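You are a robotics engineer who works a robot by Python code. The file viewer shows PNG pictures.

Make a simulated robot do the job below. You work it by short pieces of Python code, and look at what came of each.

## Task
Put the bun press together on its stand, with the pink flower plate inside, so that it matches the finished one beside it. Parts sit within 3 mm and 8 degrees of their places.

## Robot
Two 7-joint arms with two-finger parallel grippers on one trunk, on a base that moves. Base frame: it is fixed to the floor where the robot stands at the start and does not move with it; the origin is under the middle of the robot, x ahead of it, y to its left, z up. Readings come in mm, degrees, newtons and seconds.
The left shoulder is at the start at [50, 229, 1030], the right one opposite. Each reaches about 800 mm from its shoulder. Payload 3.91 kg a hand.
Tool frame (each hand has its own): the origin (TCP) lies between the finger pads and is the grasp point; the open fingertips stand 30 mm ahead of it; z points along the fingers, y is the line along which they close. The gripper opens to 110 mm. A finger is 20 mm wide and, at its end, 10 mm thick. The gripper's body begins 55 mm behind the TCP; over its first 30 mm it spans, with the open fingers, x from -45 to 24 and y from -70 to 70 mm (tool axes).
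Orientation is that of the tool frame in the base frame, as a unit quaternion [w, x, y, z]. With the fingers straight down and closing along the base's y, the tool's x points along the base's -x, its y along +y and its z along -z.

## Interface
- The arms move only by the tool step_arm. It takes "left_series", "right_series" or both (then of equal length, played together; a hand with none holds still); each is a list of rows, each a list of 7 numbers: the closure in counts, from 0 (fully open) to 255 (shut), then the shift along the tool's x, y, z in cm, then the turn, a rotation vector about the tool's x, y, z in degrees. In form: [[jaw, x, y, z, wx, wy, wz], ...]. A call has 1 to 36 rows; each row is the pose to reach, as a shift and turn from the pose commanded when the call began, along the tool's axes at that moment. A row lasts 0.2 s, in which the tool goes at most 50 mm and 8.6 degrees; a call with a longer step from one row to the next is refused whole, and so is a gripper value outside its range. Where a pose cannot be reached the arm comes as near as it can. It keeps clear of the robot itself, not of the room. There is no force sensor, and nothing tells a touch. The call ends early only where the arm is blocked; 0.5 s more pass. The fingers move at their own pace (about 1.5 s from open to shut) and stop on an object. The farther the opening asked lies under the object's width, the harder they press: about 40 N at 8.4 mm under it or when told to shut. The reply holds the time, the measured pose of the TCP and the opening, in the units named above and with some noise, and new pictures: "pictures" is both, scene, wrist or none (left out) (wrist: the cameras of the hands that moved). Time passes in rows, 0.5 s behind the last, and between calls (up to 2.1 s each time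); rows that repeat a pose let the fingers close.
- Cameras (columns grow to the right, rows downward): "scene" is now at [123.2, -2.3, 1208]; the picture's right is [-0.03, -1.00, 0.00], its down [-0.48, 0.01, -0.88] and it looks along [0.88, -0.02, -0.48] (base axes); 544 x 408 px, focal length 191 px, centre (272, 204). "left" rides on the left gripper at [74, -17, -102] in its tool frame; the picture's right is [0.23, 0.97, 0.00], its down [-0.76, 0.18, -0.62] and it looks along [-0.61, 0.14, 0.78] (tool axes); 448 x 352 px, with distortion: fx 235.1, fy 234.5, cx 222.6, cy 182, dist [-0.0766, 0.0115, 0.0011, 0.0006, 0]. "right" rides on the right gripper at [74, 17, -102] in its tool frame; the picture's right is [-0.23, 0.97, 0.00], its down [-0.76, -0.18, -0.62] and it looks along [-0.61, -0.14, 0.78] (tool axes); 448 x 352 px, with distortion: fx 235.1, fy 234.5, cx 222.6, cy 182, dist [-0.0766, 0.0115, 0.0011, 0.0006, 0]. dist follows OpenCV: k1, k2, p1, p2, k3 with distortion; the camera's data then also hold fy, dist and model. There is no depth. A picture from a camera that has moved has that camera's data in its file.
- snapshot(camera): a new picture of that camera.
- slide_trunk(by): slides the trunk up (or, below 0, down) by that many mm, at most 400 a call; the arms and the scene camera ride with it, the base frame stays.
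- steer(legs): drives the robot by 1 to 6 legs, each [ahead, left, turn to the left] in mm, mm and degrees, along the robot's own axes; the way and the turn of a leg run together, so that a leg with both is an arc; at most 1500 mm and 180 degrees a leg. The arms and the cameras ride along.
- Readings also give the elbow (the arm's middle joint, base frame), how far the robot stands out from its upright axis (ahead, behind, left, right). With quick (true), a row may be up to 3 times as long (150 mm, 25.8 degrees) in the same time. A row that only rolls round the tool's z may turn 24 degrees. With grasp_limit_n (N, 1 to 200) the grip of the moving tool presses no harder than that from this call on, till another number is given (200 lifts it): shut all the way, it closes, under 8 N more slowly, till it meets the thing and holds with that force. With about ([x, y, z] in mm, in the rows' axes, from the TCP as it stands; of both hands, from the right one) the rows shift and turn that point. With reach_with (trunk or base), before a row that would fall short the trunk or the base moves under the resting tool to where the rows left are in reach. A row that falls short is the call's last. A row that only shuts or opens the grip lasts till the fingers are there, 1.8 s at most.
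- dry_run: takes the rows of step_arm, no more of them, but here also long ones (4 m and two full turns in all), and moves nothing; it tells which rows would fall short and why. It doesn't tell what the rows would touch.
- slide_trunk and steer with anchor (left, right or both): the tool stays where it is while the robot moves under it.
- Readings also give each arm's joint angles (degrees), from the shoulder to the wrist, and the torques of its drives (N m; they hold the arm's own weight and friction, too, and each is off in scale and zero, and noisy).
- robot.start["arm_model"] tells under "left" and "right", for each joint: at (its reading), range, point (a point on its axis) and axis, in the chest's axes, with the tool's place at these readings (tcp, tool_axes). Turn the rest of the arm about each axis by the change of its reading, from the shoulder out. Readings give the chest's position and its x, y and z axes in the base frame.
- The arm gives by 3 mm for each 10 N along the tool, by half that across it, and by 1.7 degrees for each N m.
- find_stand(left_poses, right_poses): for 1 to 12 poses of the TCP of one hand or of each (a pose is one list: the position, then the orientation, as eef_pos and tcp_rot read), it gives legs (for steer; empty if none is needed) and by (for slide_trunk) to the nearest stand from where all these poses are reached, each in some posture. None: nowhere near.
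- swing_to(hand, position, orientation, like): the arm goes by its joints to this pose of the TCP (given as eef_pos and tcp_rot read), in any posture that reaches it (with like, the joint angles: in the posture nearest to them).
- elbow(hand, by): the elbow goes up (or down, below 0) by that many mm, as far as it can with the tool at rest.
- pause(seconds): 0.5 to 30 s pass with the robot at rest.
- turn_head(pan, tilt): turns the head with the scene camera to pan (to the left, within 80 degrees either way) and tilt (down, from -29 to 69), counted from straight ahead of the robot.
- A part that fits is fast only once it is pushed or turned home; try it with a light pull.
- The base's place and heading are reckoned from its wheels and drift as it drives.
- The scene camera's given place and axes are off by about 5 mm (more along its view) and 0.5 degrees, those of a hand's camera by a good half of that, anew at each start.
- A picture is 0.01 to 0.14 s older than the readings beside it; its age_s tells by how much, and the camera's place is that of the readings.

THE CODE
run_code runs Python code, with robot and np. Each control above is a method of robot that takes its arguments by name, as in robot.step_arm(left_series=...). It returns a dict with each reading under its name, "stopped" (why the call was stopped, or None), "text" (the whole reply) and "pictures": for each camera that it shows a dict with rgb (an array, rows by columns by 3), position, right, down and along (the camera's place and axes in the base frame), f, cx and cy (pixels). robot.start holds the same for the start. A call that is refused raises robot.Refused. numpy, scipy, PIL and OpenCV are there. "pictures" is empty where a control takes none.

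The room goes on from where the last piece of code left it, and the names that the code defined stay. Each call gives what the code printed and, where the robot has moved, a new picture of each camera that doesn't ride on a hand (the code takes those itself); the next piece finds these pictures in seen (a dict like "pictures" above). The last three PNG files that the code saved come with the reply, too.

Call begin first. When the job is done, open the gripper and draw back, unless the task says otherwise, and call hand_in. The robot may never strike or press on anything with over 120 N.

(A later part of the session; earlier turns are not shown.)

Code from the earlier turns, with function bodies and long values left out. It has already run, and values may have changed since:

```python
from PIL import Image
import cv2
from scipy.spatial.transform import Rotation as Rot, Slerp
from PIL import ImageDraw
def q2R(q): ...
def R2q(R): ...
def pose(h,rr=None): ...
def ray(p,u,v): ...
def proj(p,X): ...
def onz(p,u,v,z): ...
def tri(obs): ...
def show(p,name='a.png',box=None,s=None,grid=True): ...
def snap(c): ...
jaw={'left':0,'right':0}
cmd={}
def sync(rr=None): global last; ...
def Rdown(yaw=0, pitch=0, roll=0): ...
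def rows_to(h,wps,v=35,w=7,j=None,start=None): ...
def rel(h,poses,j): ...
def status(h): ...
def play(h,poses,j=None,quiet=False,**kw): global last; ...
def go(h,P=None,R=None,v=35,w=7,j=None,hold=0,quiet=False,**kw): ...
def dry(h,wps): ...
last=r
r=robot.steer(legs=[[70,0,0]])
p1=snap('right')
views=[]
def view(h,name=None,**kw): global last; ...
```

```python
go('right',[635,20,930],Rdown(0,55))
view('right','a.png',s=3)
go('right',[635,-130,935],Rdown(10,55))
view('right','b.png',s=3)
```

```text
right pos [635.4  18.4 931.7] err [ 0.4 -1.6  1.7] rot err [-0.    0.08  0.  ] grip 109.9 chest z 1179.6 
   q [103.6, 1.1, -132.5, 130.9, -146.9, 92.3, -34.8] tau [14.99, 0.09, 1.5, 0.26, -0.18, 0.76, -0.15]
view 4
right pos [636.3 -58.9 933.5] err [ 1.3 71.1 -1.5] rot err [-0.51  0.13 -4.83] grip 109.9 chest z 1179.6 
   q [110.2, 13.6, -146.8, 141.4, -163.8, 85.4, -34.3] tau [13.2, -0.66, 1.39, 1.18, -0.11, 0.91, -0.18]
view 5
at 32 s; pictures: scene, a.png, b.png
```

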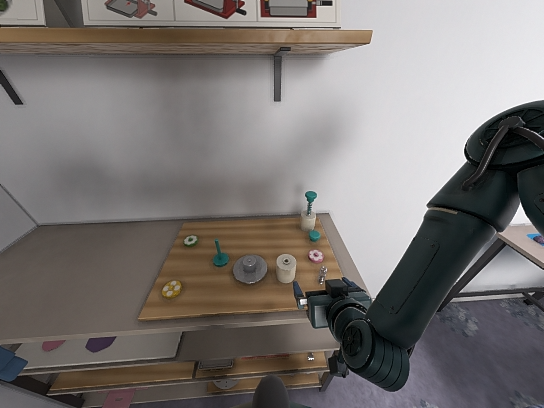

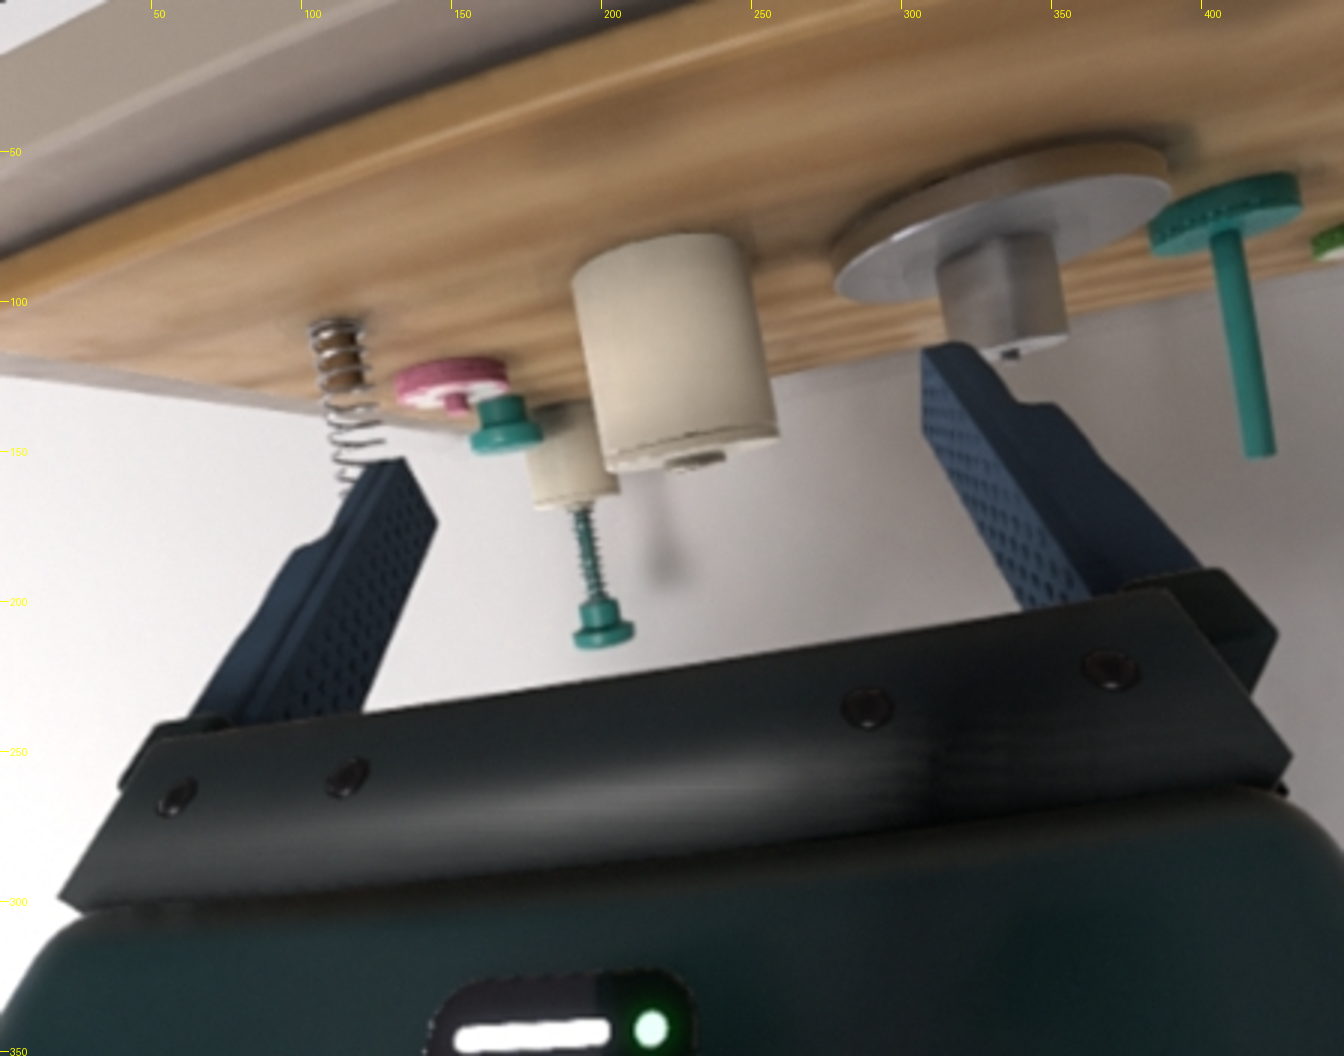

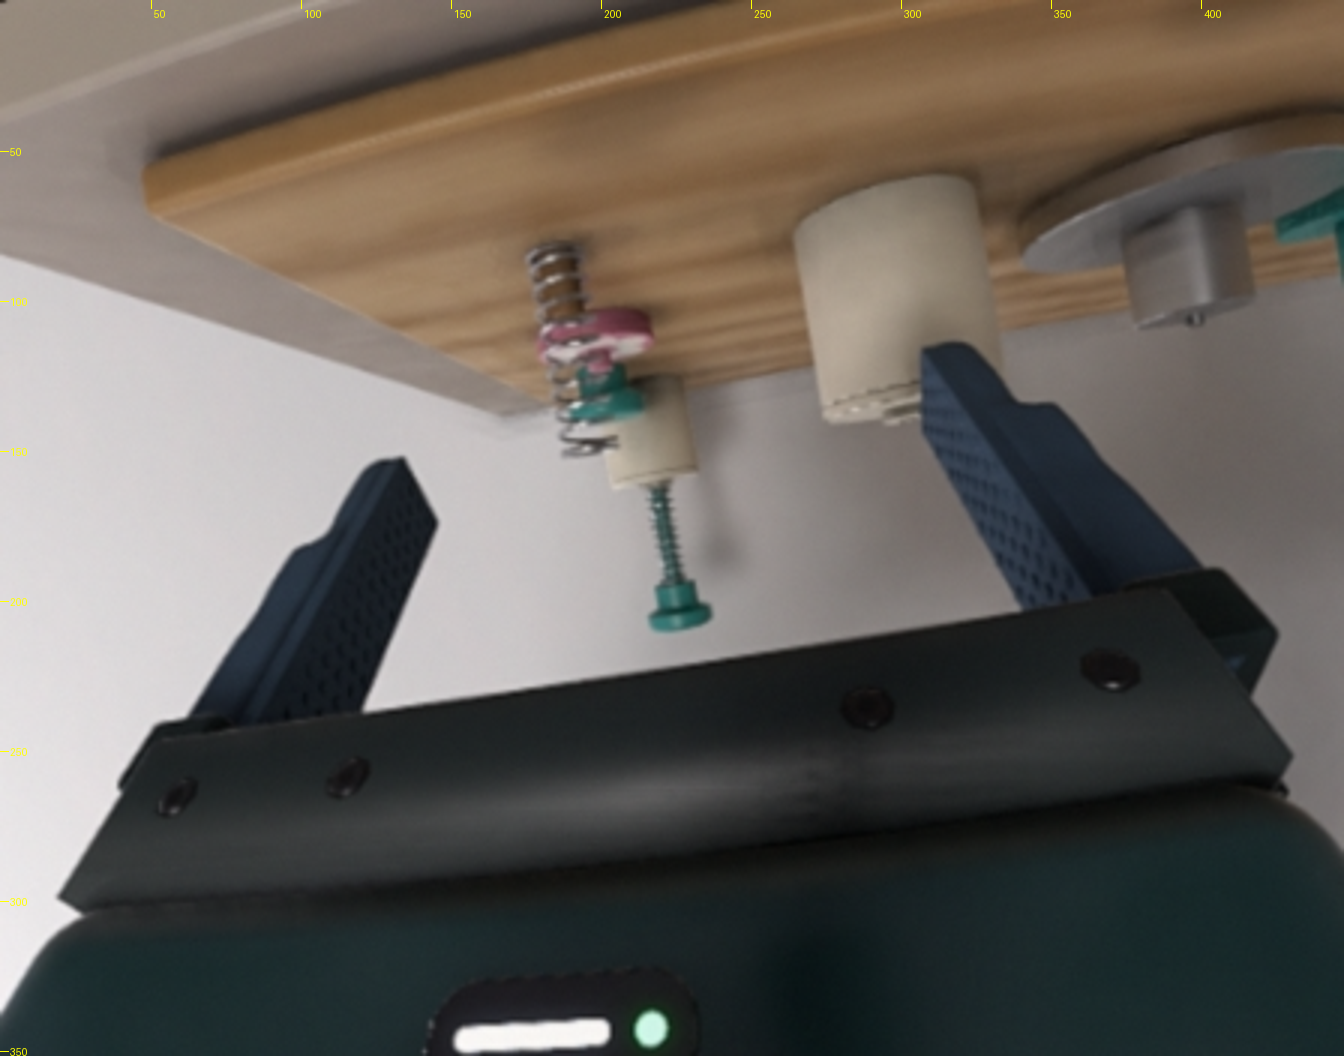

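```python
def play(h,poses,j=None,quiet=False,tol=6,**kw):
    global last
    j=jaw[h] if j is None else j
    for i in range(0,len(poses),36):
        ch=poses[i:i+36]
        last=robot.step_arm(**{h+'_series':rel(h,ch,j)},**kw); jaw[h]=j
        e=np.linalg.norm(pose(h)[0]-ch[-1][0])
        if last['stopped'] or e>tol or 'short' in last['text']:
            print('STOPPED/short',last['stopped'],e); print(last['text']); cmd[h]=pose(h); raise RuntimeError('move fell short')
        cmd[h]=ch[-1]
    if not quiet: status(h)
    return True
sync()
go('right',cmd['right'][0]+[0,10,20])
go('right',[680,0,1040],Rdown(0,20))
print(last['text'])
```

```text
right pos [635.2 -50.  951.8] err [-1.2 -1.1 -1.5] rot err [ 0.11 -0.1   0.05] grip 109.9 chest z 1179.6 
   q [113.1, 13.4, -143.1, 142.5, -158.9, 84.8, -35.8] tau [13.94, -0.16, 1.04, 1.03, -0.34, 0.88, -0.13]
right pos [ 680.9   -1.1 1041. ] err [ 0.9 -1.1  1. ] rot err [ 0.49  0.08 -0.15] grip 109.9 chest z 1181.1 
   q [127.2, 20.7, -121.5, 117.5, -86.2, 60.1, -88.7] tau [14.74, -0.43, 2.26, -1.67, -0.09, 0.3, -0.16]
time_s: 34.6
left_eef_pos: [468.7, 457.7, 1047.1]
left_tcp_rot: [0.001, 0.001, 1.0, 0.0]
left_grip_width: 110.1
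left_joint angles: [113.5, 114.1, -93.2, 141.6, 98.5, -108.7, 29.2]
left_joint torques: [0.31, -5.49, 3.5, -0.74, -0.01, -0.05, -0.03]
left_elbow: [213.6, 579.6, 1134.7]
right_eef_pos: [680.9, -1.1, 1041.0]
right_tcp_rot: [0.173, 0.002, 0.985, 0.004]
right_grip_width: 109.9
right_joint angles: [127.2, 20.7, -121.5, 117.5, -86.2, 60.1, -88.7]
right_joint torques: [14.74, -0.43, 2.26, -1.67, -0.09, 0.3, -0.16]
right_elbow: [551.9, -262.5, 1353.1]
right joints allow a turn about the tool's z of: [270.0, -80.0]
trunk travel left (down, up): [-402.0, 101.0]
robot x, y, heading: [260.0, 58.8, -0.1]
stands out: [442.0, 295.0, 581.0, 389.0]
chest position: [260.8, 58.7, 1181.1]
chest axes: [[1.0, -0.0032, -0.0001], [0.0032, 1.0, 0.0001], [0.0001, -0.0001, 1.0]]
head pan, tilt: [0.0, 34.9]
at 35 s; pictures: scene
```

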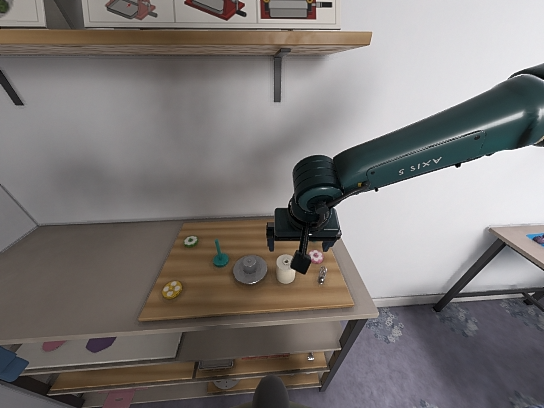

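```python
plan=[([760,60,1010],Rdown(0,0)),([760,60,1010],Rdown(45,0)),([760,90,1010],Rdown(85,5)),([770,-20,1010],Rdown(85,5)),([790,-20,1000],Rdown(40,0)),([790,-60,990],Rdown(0,0)),([780,-40,1000],Rdown(-45,0)),([760,60,1010],Rdown(-75,0))]
dry('right',plan)
```

```text
right hand would fall short: row 3, 4, 5 (row 3: joint 7 at its end (1 is at the shoulder); short by 20.0 mm and 26.0 degrees; another posture of the arm reaches the last pose; with reach_with the robot looks for a place from which the rows are in reach)
at 35 s; pictures: scene
```

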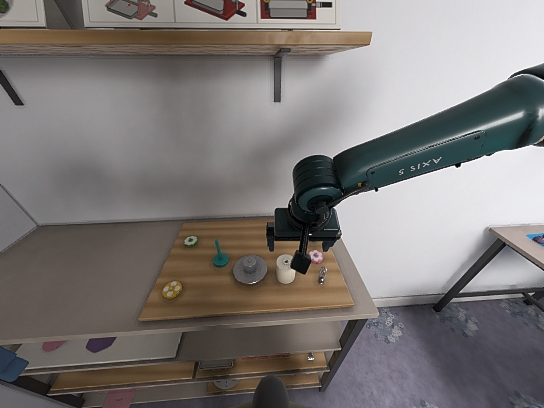

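```python
plan=[([760,60,1010],Rdown(0,0)),([760,70,1010],Rdown(45,0)),([790,-30,1000],Rdown(45,0)),([790,-60,990],Rdown(0,0)),([780,-60,1000],Rdown(-45,0)),([760,70,1010],Rdown(-45,0)),([760,110,1010],Rdown(-90,5)),([760,-50,1000],Rdown(-90,5)),([730,-10,1020],Rdown(-135,0)),([720,80,1020],Rdown(-175,0))]
rr=dry('right',plan)
def sheet(ps,name,cols=3,s=1):
    W,H=448*s,260*s
    im=Image.new('RGB',(W*cols,H*((len(ps)+cols-1)//cols)))
    for i,p in enumerate(ps): im.paste(Image.fromarray(p['rgb'][:260]).resize((W,H),Image.BICUBIC),(W*(i%cols),H*(i//cols)))
    im.save(name)
if 'every row' in rr['text']:
    n0=len(views)
    for P,R in plan:
        go('right',P,R); view('right')
    sheet(views[n0:],'a.png')
```

```text
every row is in reach
right pos [ 758.8   60.2 1010.5] err [-1.2  0.2  0.5] rot err [ 0.11  0.23 -0.23] grip 109.9 chest z 1181.1 
   q [109.2, 6.2, -115.2, 75.7, -64.7, 73.9, -118.4] tau [20.24, 0.36, 2.79, -1.04, 0.04, 0.16, -0.13]
view 6
right pos [ 759.7   70.6 1009.4] err [-0.3  0.6 -0.6] rot err [0.21 0.09 0.03] grip 109.9 chest z 1182.4 
   q [105.8, 6.0, -110.2, 74.4, -69.3, 77.2, -162.0] tau [19.21, 0.06, 2.72, -1.88, -0.04, 0.31, -0.1]
view 7
right pos [ 788.   -31.5 1000.6] err [-2.  -1.5  0.6] rot err [ 0.21  0.09 -0.23] grip 109.9 chest z 1180.8 
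   q [105.5, 19.3, -112.8, 78.0, -71.3, 76.5, -171.6] tau [21.16, -1.11, 2.72, -1.21, 0.09, 0.37, -0.13]
view 8
right pos [788.9 -59.7 990.3] err [-1.1  0.3  0.3] rot err [ 0.11 -0.11 -0.23] grip 109.9 chest z 1181.1 
   q [108.4, 22.0, -119.0, 80.4, -68.6, 72.2, -129.3] tau [20.06, -1.06, 2.62, -1.24, 0.14, 0.31, -0.22]
view 9
right pos [779.4 -60.1 999.6] err [-0.6 -0.1 -0.4] rot err [ 0.47 -0.07 -0.28] grip 109.9 chest z 1184.3 
   q [112.1, 22.0, -122.7, 83.3, -65.1, 69.9, -84.0] tau [20.64, -0.71, 2.85, -1.51, -0.06, 0.12, -0.13]
view 10
right pos [ 758.1   69.6 1009.6] err [-1.9 -0.4 -0.4] rot err [ 0.26  0.02 -0.28] grip 109.9 chest z 1181.0 
   q [111.1, 4.0, -118.2, 75.0, -61.2, 71.7, -74.0] tau [20.29, 0.56, 2.64, -1.24, 0.04, 0.14, -0.25]
view 11
right pos [ 760.3  109.9 1010.3] err [ 0.3 -0.1  0.3] rot err [-0.02  0.14 -0.41] grip 109.9 chest z 1181.2 
   q [112.5, -8.4, -123.9, 63.6, -53.9, 74.7, -30.8] tau [19.42, 0.95, 1.88, -2.48, 0.13, 0.33, -0.15]
view 12
right pos [758.3 -50.6 999.3] err [-1.7 -0.6 -0.7] rot err [ 0.06  0.07 -0.25] grip 109.9 chest z 1182.0 
   q [115.2, 18.2, -125.8, 87.0, -65.2, 70.5, -33.7] tau [20.1, -0.56, 2.39, -1.47, 0.07, 0.38, -0.15]
view 13
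right pos [ 729.7   -8.9 1020.5] err [-0.3  1.1  0.5] rot err [ 0.42  0.18 -0.18] grip 109.9 chest z 1182.0 
   q [120.8, 15.9, -126.8, 92.5, -58.1, 64.8, 14.5] tau [19.11, -0.23, 2.12, -2.21, 0.12, 0.28, -0.13]
view 14
right pos [ 719.6   80.  1019.6] err [-0.4  0.  -0.4] rot err [-0.01  0.23  0.04] grip 109.9 chest z 1181.4 
   q [122.8, -0.7, -128.9, 83.5, -47.1, 62.1, 55.9] tau [17.46, 1.58, 1.8, -2.13, 0.05, 0.16, -0.26]
view 15
at 55 s; pictures: scene, a.png
```

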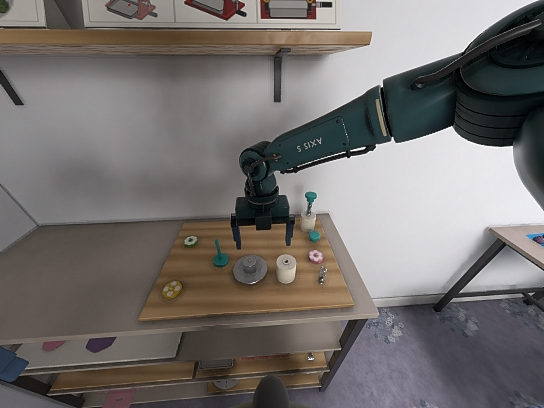

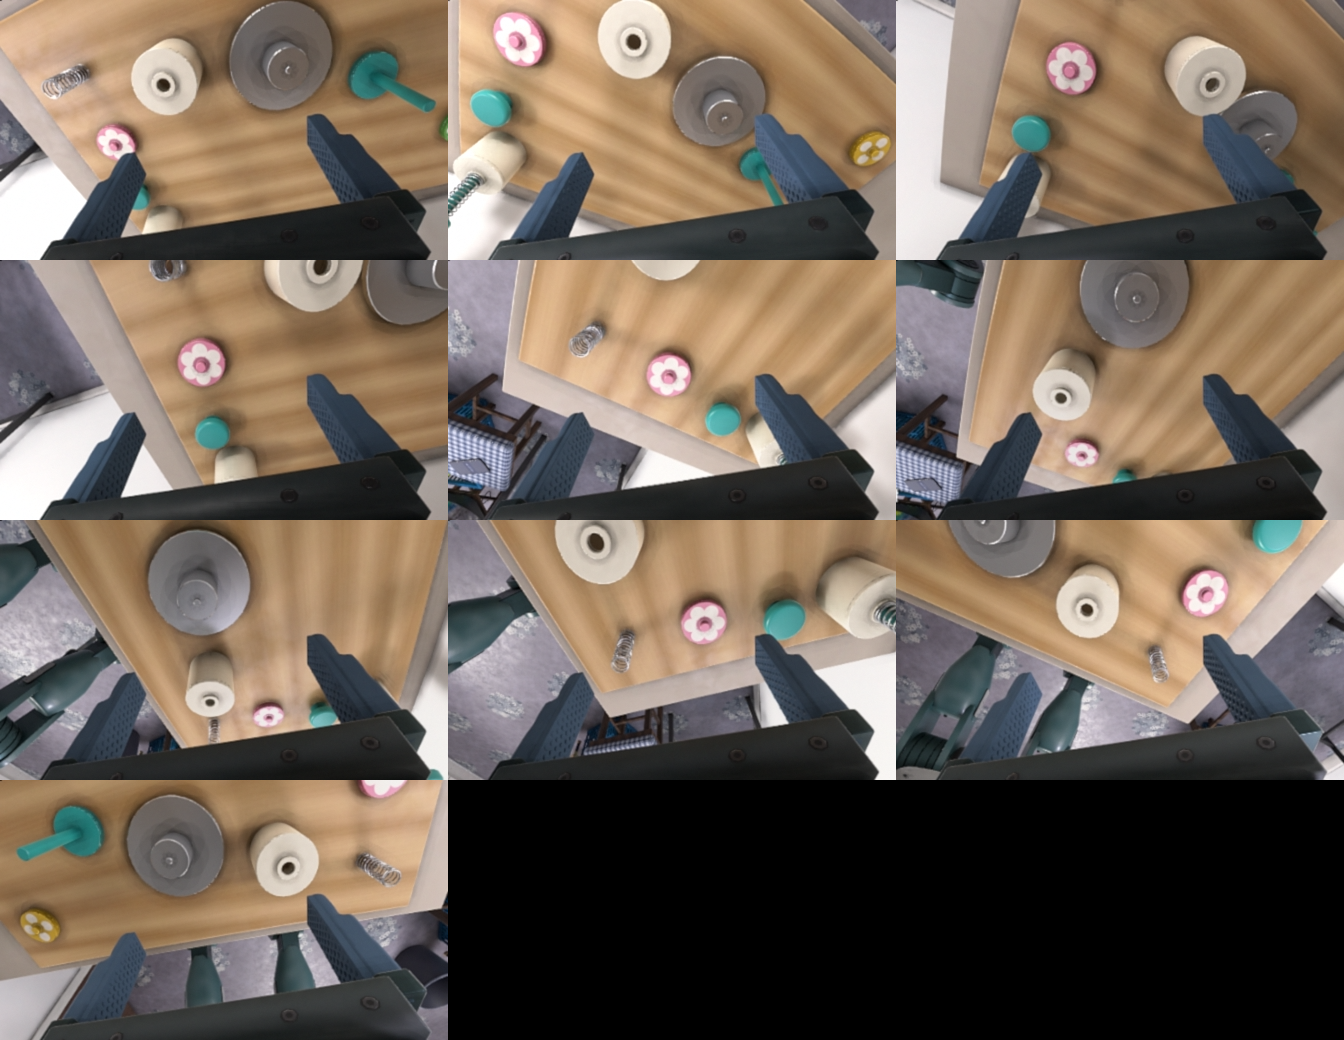

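```python
V=views
print('barrel hole',tri([(V[0],310.2,72),(V[2],50.7,93),(V[6],163.5,85),(V[7],185.5,42),(V[15],288,88)]))
print('pin',tri([(V[0],419,64.5),(V[2],171.7,69),(V[3],195.5,146.5),(V[4],336.3,118.5)]))
print('rod',tri([(V[2],295.3,109),(V[3],292,173.5),(V[4],419.5,151)]))
print('pink peg',tri([(V[0],213.7,135.3),(V[2],40,138.5),(V[4],152,135.5),(V[5],199.5,122)]))
print('knob top',tri([(V[0],222,189),(V[1],201.5,42),(V[4],169,146.5),(V[2],72,184)]))
print('fin top',tri([(V[1],242.5,177),(V[4],201,213),(V[5],226.5,207)]))
print('spring top',tri([(V[0],189.7,71.5),(V[5],196,149)]))
print('spring bot',tri([(V[4],111.5,108),(V[5],184,84)]))
for k in ('f','fy','cx','cy','dist'): print(k,repr(V[0][k]))
for p in V[:4]:
    print(p['R'].T@(p['position']-p['P']), (p['R'].T@np.c_[p['right'],p['down'],p['along']]).round(4).tolist())
```

```text
barrel hole (array([727.44,  18.69, 915.94]), [[2.4, 0.1], [-0.0, -0.9], [0.4, -0.3], [-0.4, -1.4], [2.1, -1.5]])
pin (array([744.03, 121.46, 899.32]), [[0.7, -0.1], [-0.7, 0.9], [-0.2, 0.1], [0.7, -0.9]])
rod (array([779.07, 215.75, 946.43]), [[-0.2, 0.4], [-0.1, 0.5], [0.5, -0.7]])
pink peg (array([790.32, -82.36, 868.53]), [[0.8, 0.5], [-1.3, 0.4], [-0.1, 0.1], [0.1, -1.2]])
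knob top (array([870.17, -91.12, 874.89]), [[0.4, 1.2], [-1.1, -1.6], [0.0, 0.3], [0.4, -0.3]])
fin top (array([938.08, -77.32, 999.68]), [[-1.3, -0.2], [0.7, -0.0], [0.1, 0.1]])
spring top (array([706.01, -81.26, 910.33]), [[0.3, -0.0], [-0.3, 0.1]])
spring bot (array([708.22, -81.51, 853.2 ]), [[0.2, 0.3], [-0.1, -0.4]])
f 235.1
fy 234.5
cx 222.6
cy 182.0
dist array([-0.08,  0.01,  0.  ,  0.  ,  0.  ])
[  74.07   16.74 -101.89] [[-0.227, -0.7625, -0.606], [0.974, -0.1778, -0.141], [-0.0002, -0.6221, 0.7829]]
[  73.05   17.02 -103.35] [[-0.2273, -0.762, -0.6064], [0.9738, -0.1776, -0.142], [0.0005, -0.6229, 0.7823]]
[  72.89   17.26 -101.85] [[-0.2273, -0.7605, -0.6082], [0.9739, -0.1781, -0.1413], [-0.0009, -0.6244, 0.7811]]
[  73.42   16.93 -102.99] [[-0.2255, -0.7633, -0.6055], [0.9742, -0.1771, -0.1394], [-0.0009, -0.6214, 0.7836]]
at 55 s; pictures: none, as the robot has not moved
```

```python
from scipy.optimize import least_squares
from scipy.ndimage import map_coordinates, gaussian_filter
M=dict(zb=851.,st_x=744.,st_y=121.5,st_r=55.,st_h=10.,po_r=19.,po_h=44.,pin_r=3.,pin_h=48.5,
 pl_x=779.,pl_y=215.8,pl_r=24.5,pl_h=10.,rod_r=5.,rod_h=95.5,
 ba_x=727.4,ba_y=18.7,ba_r=28.,ba_h=61.,co_r=9.8,co_h=65.,ho_r=5.6,
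 pk_x=790.3,pk_y=-82.4,pk_r=24.,pk_h=10.,peg_r=5.,peg_h=17.5,
 kn_x=870.2,kn_y=-91.1,nk_r=11.,nk_h=14.,kn_r=19.,kn_h=24.,
 fi_x=938.,fi_y=-77.3,fi_h=149.)
def cyls0(m):
    z=m['zb']; C=[]
    def a(n,o,z0,z1,r,fl=''): C.append((n,m[o+'_x'],m[o+'_y'],z+z0,z+z1,r,fl))
    a('st','st',0,m['st_h'],m['st_r'],'nb'); a('po','st',m['st_h'],m['po_h'],m['po_r'],'nb'); a('pin','st',m['po_h'],m['pin_h'],m['pin_r'],'x')
    a('pl','pl',0,m['pl_h'],m['pl_r']); a('rod','pl',m['pl_h'],m['rod_h'],m['rod_r'],'nb')
    a('ba','ba',0,m['ba_h'],m['ba_r']); a('co','ba',m['ba_h'],m['co_h'],m['co_r'],'nb'); a('ho','ba',m['co_h'],m['co_h']+.01,m['ho_r'],'t')
    a('pk','pk',0,m['pk_h'],m['pk_r'],'nf'); a('peg','pk',m['pk_h'],m['peg_h'],m['peg_r'],'nf')
    a('nk','kn',0,m['nk_h'],m['nk_r']); a('kn','kn',m['nk_h'],m['kn_h'],m['kn_r'],'nf')
    a('fba','fi',0,m['ba_h'],m['ba_r']); a('fnk','fi',m['fi_h']-m['kn_h'],m['fi_h']-m['kn_h']+m['nk_h'],m['nk_r'],'nb'); a('fkn','fi',m['fi_h']-m['kn_h']+m['nk_h'],m['fi_h'],m['kn_r'],'nf')
    return C
cal={'left':np.zeros(6),'right':np.zeros(6),'scene':np.zeros(6)}
def corr(p,c=None,dv=None):
    c=cal[p['h']] if c is None else c
    if dv is not None: c=c+dv
    A=np.c_[p['right'],p['down'],p['along']]
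    U,_,Vt=np.linalg.svd(A); A=U@Vt
    q=dict(p); q['position']=p['position']+A@c[:3]
    B=A@Rot.from_rotvec(np.radians(c[3:])).as_matrix()
    q['right'],q['down'],q['along']=B.T; return q
def occluded(cam,X,C):
    D=X-cam; occ=np.zeros(len(X),bool)
    for n,cx,cy,z0,z1,r,fl in C:
        if fl=='t': continue
        r=r-0.25; z0=z0+0.15; z1=z1-0.15
        ox,oy=cam[0]-cx,cam[1]-cy
        a=D[:,0]**2+D[:,1]**2; b=2*(ox*D[:,0]+oy*D[:,1]); c=ox*ox+oy*oy-r*r
        di=b*b-4*a*c; ok=di>0; s=np.sqrt(np.maximum(di,0))
        t0=(-b-s)/(2*a+1e-12); t1=(-b+s)/(2*a+1e-12)
        u0=(z0-cam[2])/D[:,2]; u1=(z1-cam[2])/D[:,2]
        lo=np.maximum(np.maximum(t0,np.minimum(u0,u1)),0); hi=np.minimum(np.minimum(t1,np.maximum(u0,u1)),1)
        occ|=ok&(hi>lo)
    return occ
gm={'right':[np.array([[0,262],[50,236],[63,236],[97,182],[122,152],[136,150],[148,174],[124,234],[338,199],[304,143],[304,113],[324,111],[340,131],[353,132],[400,186],[410,187],[448,215],[448,352],[0,352]])]}
gm['left']=[np.c_[446-gm['right'][0][:,0],gm['right'][0][:,1]]]
def maskof(p):
    if 'mask' in p: return p['mask']
    m=np.zeros(p['rgb'].shape[:2],np.uint8)
    if p['h'] in gm:
        cv2.fillPoly(m,[g.astype(np.int32) for g in gm[p['h']]],1); m=cv2.dilate(m,np.ones((7,7),np.uint8))
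    m[:4]=1;m[:,:4]=1;m[:,-4:]=1;m[-4:]=1
    return m
def pts_of(cam,C,S):
    # S rows: cyl index, kind(0 circle,1 side), angle or side sign, height fraction
    A=np.array([c[1:6] for c in C])[S[:,0].astype(int)]
    cx,cy,z0,z1,r=A.T
    d=np.hypot(cam[0]-cx,cam[1]-cy); a0=np.arctan2(cam[1]-cy,cam[0]-cx)
    ang=np.where(S[:,1]==0,S[:,2],a0+S[:,2]*np.arccos(np.clip(r/d,-1,1)))
    X=np.c_[cx+r*np.cos(ang),cy+r*np.sin(ang),z0+(z1-z0)*S[:,3]]
    T=np.where((S[:,1]==0)[:,None],np.c_[-np.sin(ang),np.cos(ang),0*ang],[0,0,1.])
    return X,T
def samples(q,C,allv=False):
    cam=q['position']; S=[]
    for i,(n,cx,cy,z0,z1,r,fl) in enumerate(C):
        if 'x' in fl and not allv: continue
        dist=np.linalg.norm([cx-cam[0],cy-cam[1],z1-cam[2]]); px=q['f']/dist
        N=int(np.clip(2*np.pi*r*px/(1 if allv else 3),10,400)); a0=np.arctan2(cam[1]-cy,cam[0]-cx)
        for a in np.linspace(0,2*np.pi,N,endpoint=False):
            if allv or not('nf' in fl and np.cos(a-a0)>0): S.append((i,0,a,1))
            if fl!='t' and (allv or 'nb' not in fl): S.append((i,0,a,0))
        if fl!='t' and np.hypot(cam[0]-cx,cam[1]-cy)>r:
            N=int((z1-z0)*px/(1 if allv else 3)*np.hypot(cam[0]-cx,cam[1]-cy)/dist)
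            for t in (np.arange(N)+.5)/max(N,1): S+= [(i,1,1,t),(i,1,-1,t)]
    S=np.array(S,float); X,T=pts_of(cam,C,S)
    ok=~occluded(cam,X,C); zz=(X-cam)@q['along']; ok&=zz>30
    ok&=np.linalg.norm(X-cam,axis=1)<zz*2.0
    uv=proj(q,X); H,W=q['rgb'].shape[:2]
    ok&=(uv[:,0]>0)&(uv[:,0]<W-1)&(uv[:,1]>0)&(uv[:,1]<H-1)
    S,X,T,uv=S[ok],X[ok],T[ok],uv[ok]
    if not allv:
        ok=maskof(q)[uv[:,1].round().astype(int),uv[:,0].round().astype(int)]==0
        S,X,T,uv=S[ok],X[ok],T[ok],uv[ok]
    t=proj(q,X+0.2*T)-uv; t/=np.linalg.norm(t,axis=1)[:,None]+1e-9
    return S,uv,np.c_[-t[:,1],t[:,0]]
def edges(q,C,rng=3.,thr=7):
    S,uv,n=samples(q,C)
    if len(S)==0: return S,uv,n
    img=gaussian_filter(q['rgb'].astype(float),(0.6,0.6,0))
    s=np.arange(-rng-.5,rng+.51,0.25)
    U=uv[:,None,:]+s[None,:,None]*n[:,None,:]
    I=np.stack([map_coordinates(img[...,c],[U[...,1],U[...,0]],order=3,mode='nearest') for c in range(3)],-1)
    G=np.linalg.norm(I[:,4:]-I[:,:-4],axis=2); ss=s[2:-2]
    k=np.argmax(G*np.exp(-0.5*(ss/rng/1.2)**2),1)
    for _ in range(4):
        i=np.arange(len(k)); kp=np.minimum(k+1,len(ss)-1); km=np.maximum(k-1,0)
        k=np.where(G[i,kp]>G[i,k],kp,np.where(G[i,km]>G[i,k],km,k))
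    ok=(k>0)&(k<len(ss)-1)&(G[i,k]>thr); k=np.clip(k,1,len(ss)-2)
    de=0.5*(G[i,k-1]-G[i,k+1])/(G[i,k-1]-2*G[i,k]+G[i,k+1]-1e-9)
    off=ss[k]+0.25*np.clip(de,-1,1)
    return S[ok],(uv+off[:,None]*n)[ok],n[ok]
def overlay(p,C,name=None,box=None,s=3,dv=None):
    q=corr(p,dv=dv if dv is not None else p.get('dv')); S,uv,n=samples(q,C,True)
    if box is None: box=(0,0,448,260) if p['h']!='scene' else (0,0,544,408)
    box=tuple(int(b) for b in box)
    im=show(p,None,box,s); d=ImageDraw.Draw(im)
    for u,v in uv:
        x,y=(u-box[0]+.5)*s,(v-box[1]+.5)*s; d.ellipse([x-.7,y-.7,x+.7,y+.7],fill=(255,0,0))
    if name: im.save(name)
    return im
def fit(vs,m,cyls,free,hands=(),rngs=(4,3,2,2),sv=(0.4,0.08),prior=3.,verbose=True):
    m=dict(m); m0=np.array([m[k] for k in free]); nf=len(free); nh=len(hands)
    x=np.r_[m0,np.concatenate([cal[h] for h in hands]) if nh else [],np.zeros(6*len(vs))]
    sg=np.r_[[sv[0]]*3,[sv[1]]*3]
    def un(x):
        mm=dict(m); mm.update(zip(free,x[:nf])); cc=dict(cal)
        for i,h in enumerate(hands): cc[h]=x[nf+6*i:nf+6*i+6]
        return mm,cc,x[nf+6*nh:].reshape(-1,6)
    for rng in rngs:
        mm,cc,dv=un(x); C=cyls(mm)
        E=[edges(corr(p,cc[p['h']],dv[i]),C,rng) for i,p in enumerate(vs)]
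        def rv(i,C,cc,dv):
            S,uv,n=E[i]
            if len(S)==0: return np.zeros(0)
            q=corr(vs[i],cc[vs[i]['h']],dv[i]); X,_=pts_of(q['position'],C,S)
            return ((proj(q,X)-uv)*n).sum(1)
        for it in range(3):
            mm,cc,dv=un(x); C=cyls(mm)
            R0=[rv(i,C,cc,dv) for i in range(len(vs))]; r0=np.concatenate(R0); of=np.cumsum([0]+[len(a) for a in R0])
            J=np.zeros((len(r0),len(x)))
            for k in range(len(x)):
                x2=x.copy(); x2[k]+=0.01; m2,c2,d2=un(x2); C2=cyls(m2)
                for i in (range(len(vs)) if k<nf+6*nh else [(k-nf-6*nh)//6]):
                    J[of[i]:of[i+1],k]=(rv(i,C2,c2,d2)-R0[i])/0.01
            w=1/(1+(r0/(0.25*rng))**2)/1.2**2
            ps=np.r_[[prior]*nf,np.tile([3,3,3,.4,.4,.4],nh),np.tile(sg,len(vs))]; x0=np.r_[m0,np.zeros(len(x)-nf)]
            H=J.T@(J*w[:,None])+np.diag(1/ps**2); g=J.T@(w*r0)+(x-x0)/ps**2
            x=x-np.linalg.solve(H,g)
    mm,cc,dv=un(x); sd=np.sqrt(np.diag(np.linalg.inv(H)))
    if verbose:
        print('n',len(r0),'med res',np.median(abs(r0)).round(3),' '.join(f'{k}={mm[k]:.2f}({sd[i]:.2f})' for i,k in enumerate(free)))
        for i,h in enumerate(hands): print(h,cc[h],sd[nf+6*i:nf+6*i+6])
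        print('dv rms',np.sqrt((dv**2).mean(0)))
    return mm,cc,dv
ims=[overlay(V[i],cyls0(M)) for i in (2,4,6)]
for im,n in zip(ims,'abc'): im.save(n+'.png')
```

```text
at 55 s; pictures: a.png, b.png, c.png
```

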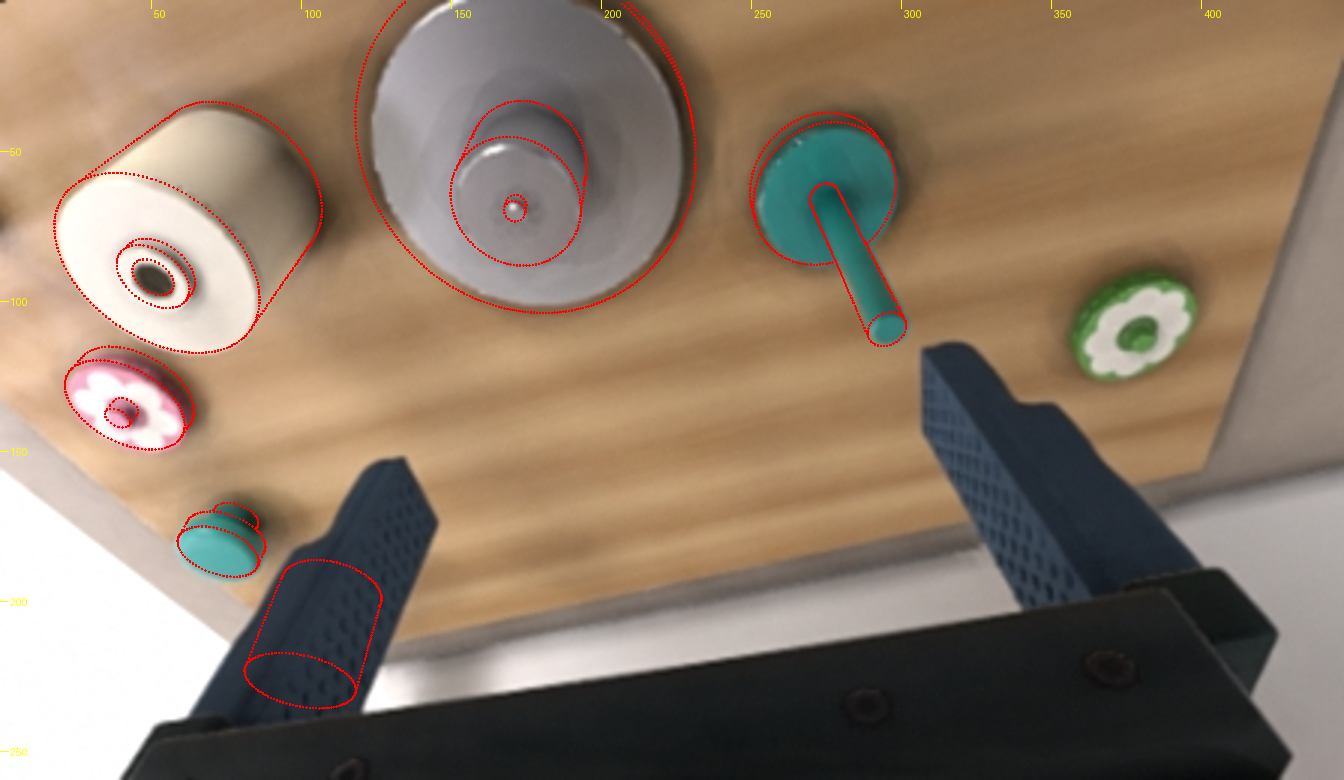

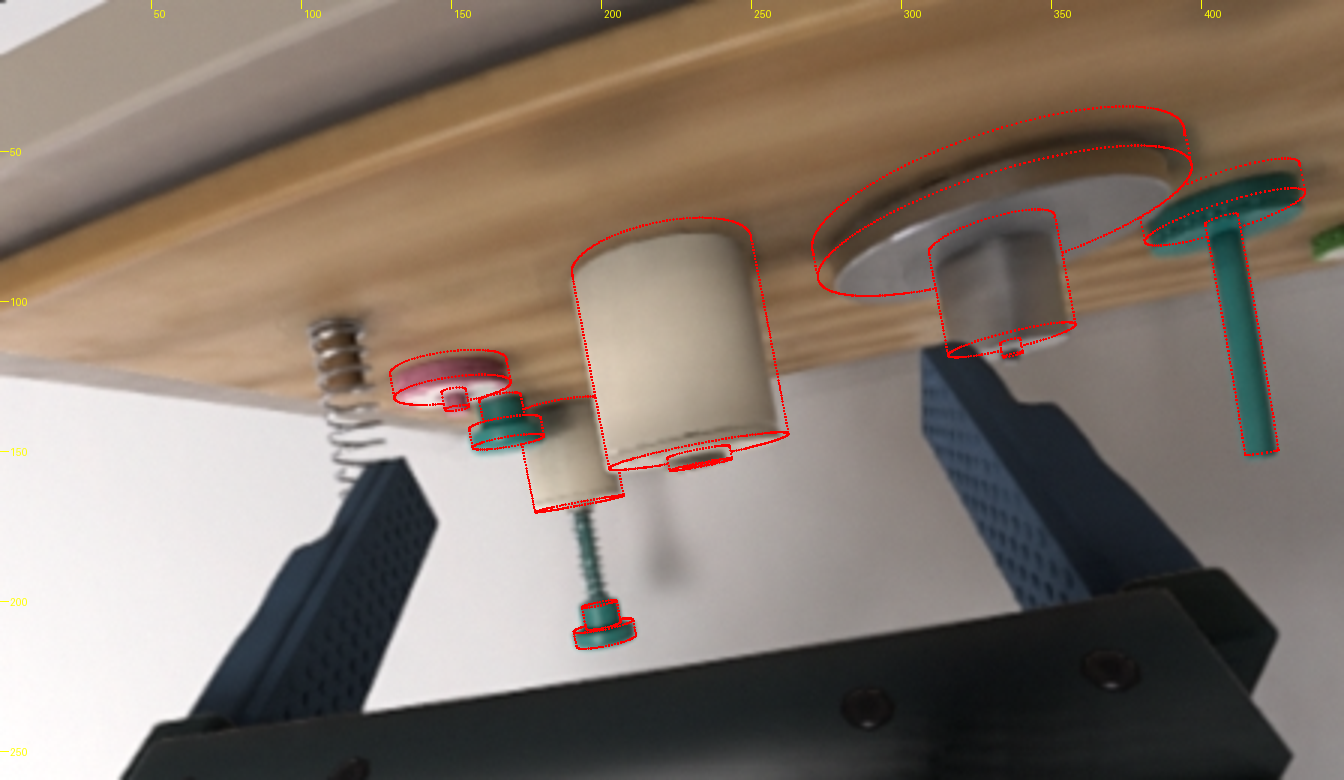

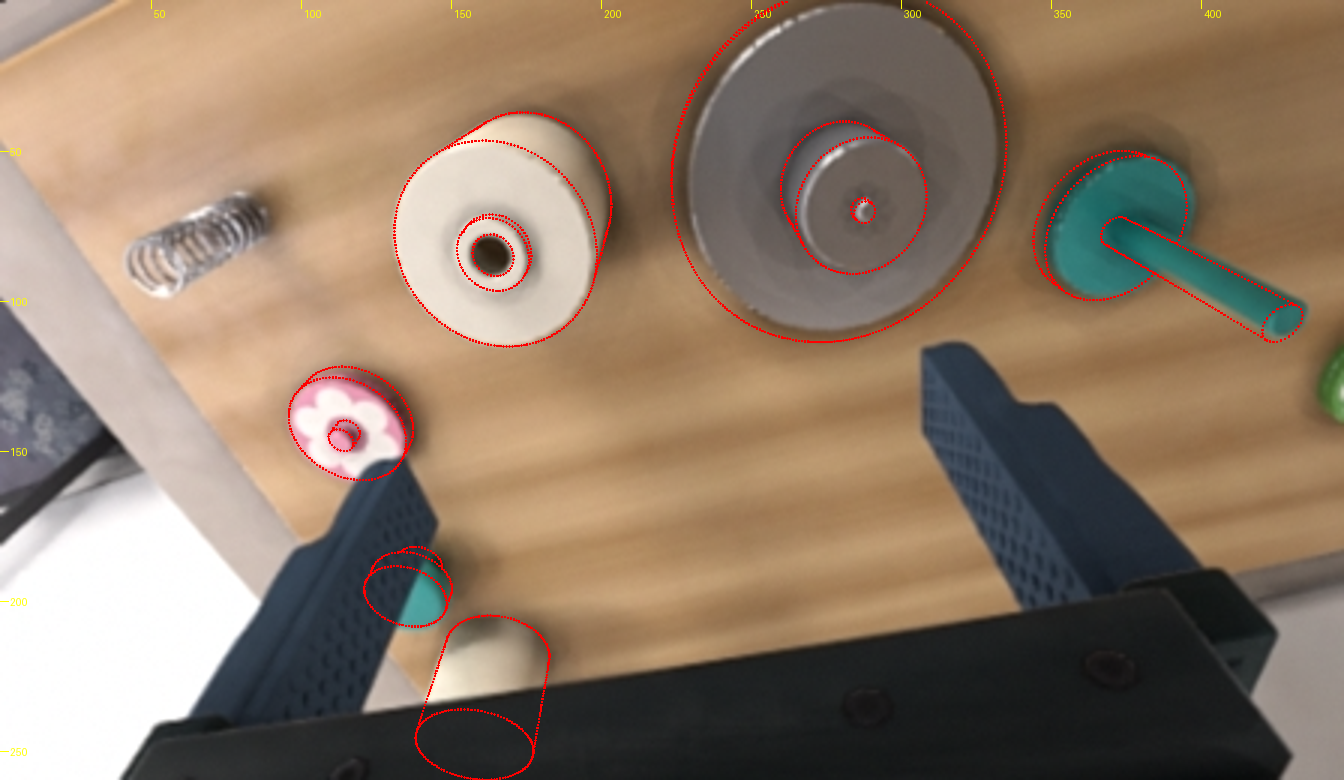

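```python
M.update(zb=855,st_r=50,st_h=10,po_r=18,po_h=41,pin_h=45,pl_r=23,pl_h=10,rod_h=91.5,ba_r=27,ba_h=57,co_h=61,co_r=9,pk_r=22.5,pk_h=8,peg_h=14,nk_h=13,kn_h=22,fi_h=145,kn_r=18.5)
import time; t=time.time()
free=[k for k in M if not k.startswith('pin')]
M1,cc,dv=fit(V,M,cyls0,free,hands=('right',),rngs=(4,3,2,1.5))
print(time.time()-t)
cal.update(cc)
for p,d in zip(V,dv): p['dv']=d
for i,n in zip((2,4,6),'abc'): overlay(V[i],cyls0(M1),n+'.png')
```

```text
n 4978 med res 0.212 zb=854.90(0.39) st_x=743.15(0.20) st_y=123.79(0.22) st_r=50.20(0.09) st_h=10.41(0.17) po_r=18.14(0.08) po_h=42.87(0.23) pl_x=777.32(0.30) pl_y=219.10(0.35) pl_r=23.46(0.12) pl_h=10.83(0.26) rod_r=4.74(0.08) rod_h=92.90(0.39) ba_x=727.21(0.17) ba_y=19.21(0.17) ba_r=27.50(0.06) ba_h=58.61(0.20) co_r=9.80(0.08) co_h=62.29(0.25) ho_r=5.46(0.10) pk_x=791.54(0.24) pk_y=-81.15(0.28) pk_r=23.12(0.12) pk_h=9.28(0.34) peg_r=8.12(0.16) peg_h=11.30(0.58) kn_x=870.64(0.36) kn_y=-89.58(0.32) nk_r=12.54(0.25) nk_h=16.05(0.39) kn_r=19.65(0.14) kn_h=23.77(0.42) fi_x=937.04(0.42) fi_y=-74.75(0.33) fi_h=147.56(0.53)
right [ 1.36 -0.57 -2.85 -0.28  0.17 -0.18] [0.25 0.42 0.46 0.05 0.06 0.05]
dv rms [0.3  0.26 0.28 0.04 0.05 0.03]
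6.176373481750488
at 55 s; pictures: a.png, b.png, c.png
```

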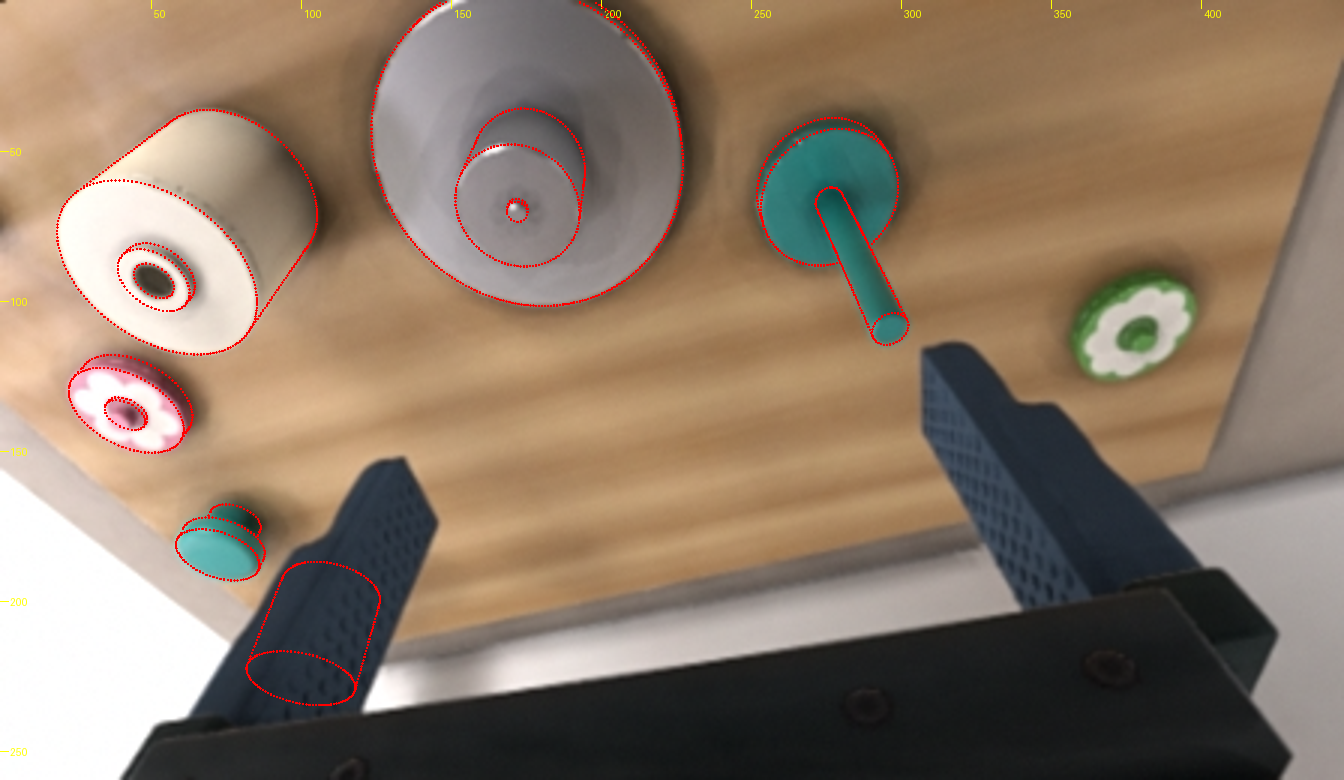

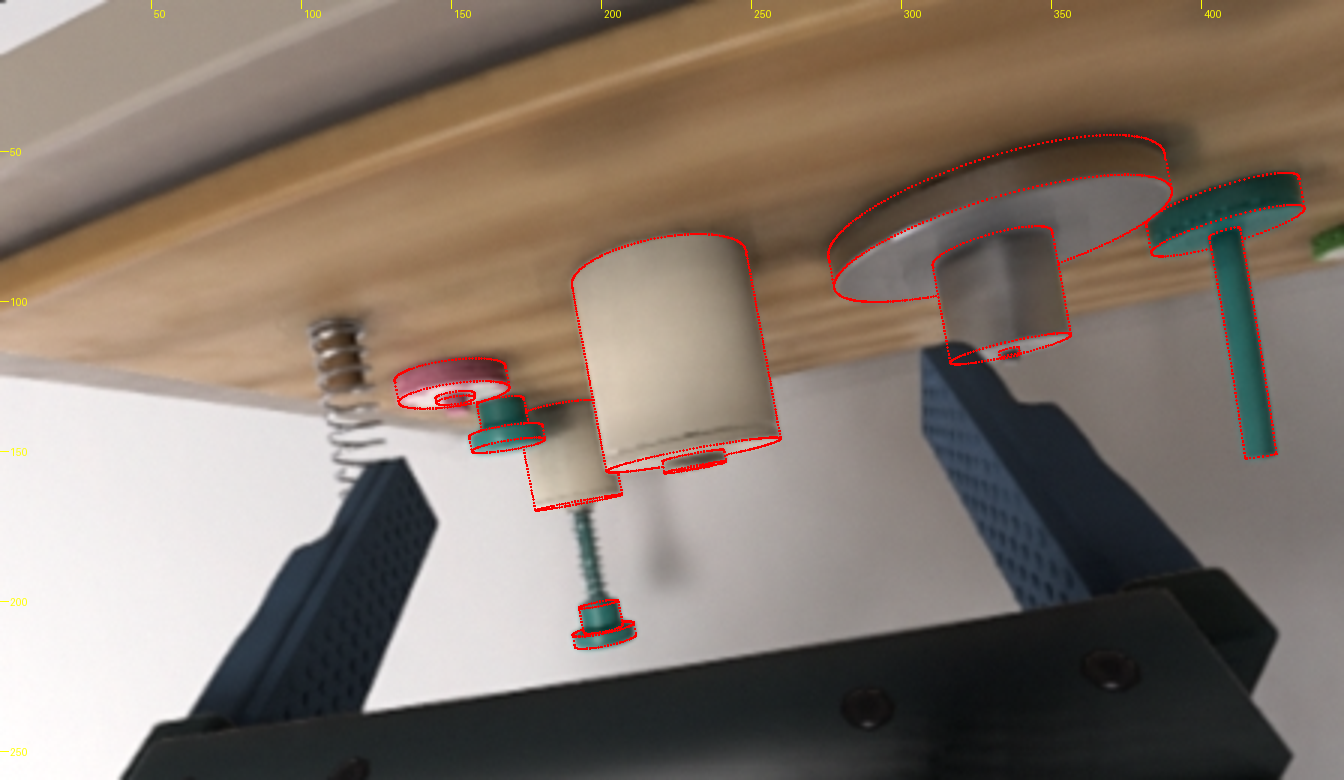

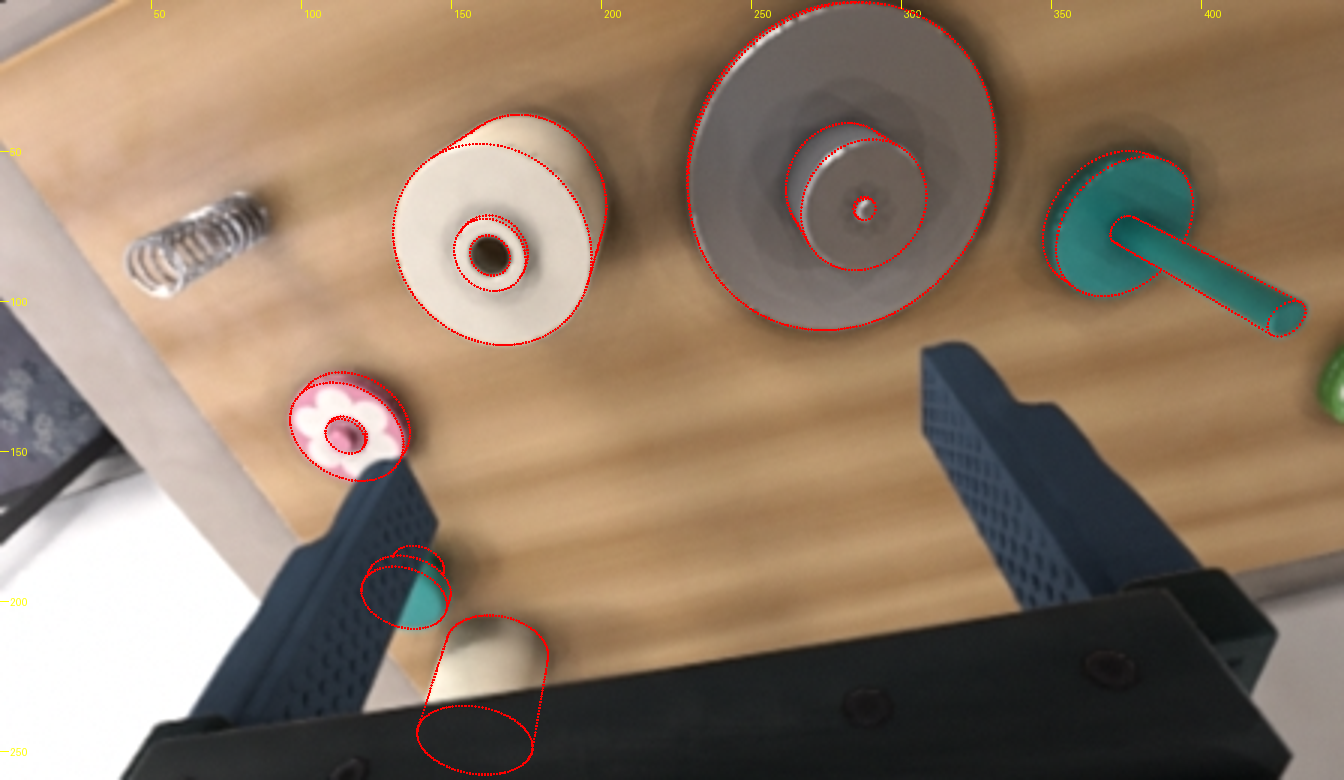

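```python
M=M1; M.update(peg_r=5,peg_h=16,pin_h=47,pin_r=2.7)
go('right',[760,0,1020],Rdown(-90,0),quiet=True)
go('right',[760,-81,1000],Rdown(0,0),quiet=True)
go('right',[785,-81,940],Rdown(0,0))
a=[]
for i in range(6):
    last=robot.pause(seconds=0.5); pp=snap('right'); a.append(np.r_[last['right_eef_pos'],pp['position'],last['chest position']])
print(np.array(a))
p=view('right'); show(p,'a.png',s=3)
u,v=proj(corr(p),[M['pk_x'],M['pk_y'],865])[0]; show(p,'b.png',box=(u-45,v-45,u+45,v+45))
```

```text
right pos [786.2 -81.  940.3] err [1.2 0.  0.3] rot err [ 0.23  0.23 -0.23] grip 109.9 chest z 1180.5 
   q [100.8, 26.1, -116.2, 81.8, -76.4, 70.6, -128.8] tau [19.9, -1.28, 3.24, -0.72, -0.01, 0.17, -0.19]
[[ 786.2  -80.8  940.6  711.   -65.  1042.5  260.5   59.5 1180.5]
 [ 786.2  -80.9  940.7  711.   -65.1 1042.7  260.6   59.5 1180.5]
 [ 786.2  -80.9  940.7  711.   -65.1 1042.7  260.6   59.4 1180.5]
 [ 786.2  -80.9  940.7  711.   -65.1 1042.6  260.6   59.5 1180.5]
 [ 786.2  -80.9  940.7  711.   -65.  1042.6  260.6   59.5 1180.5]
 [ 786.2  -80.9  940.7  711.   -65.  1042.6  260.6   59.5 1180.5]]
view 16
at 66 s; pictures: scene, a.png, b.png
```

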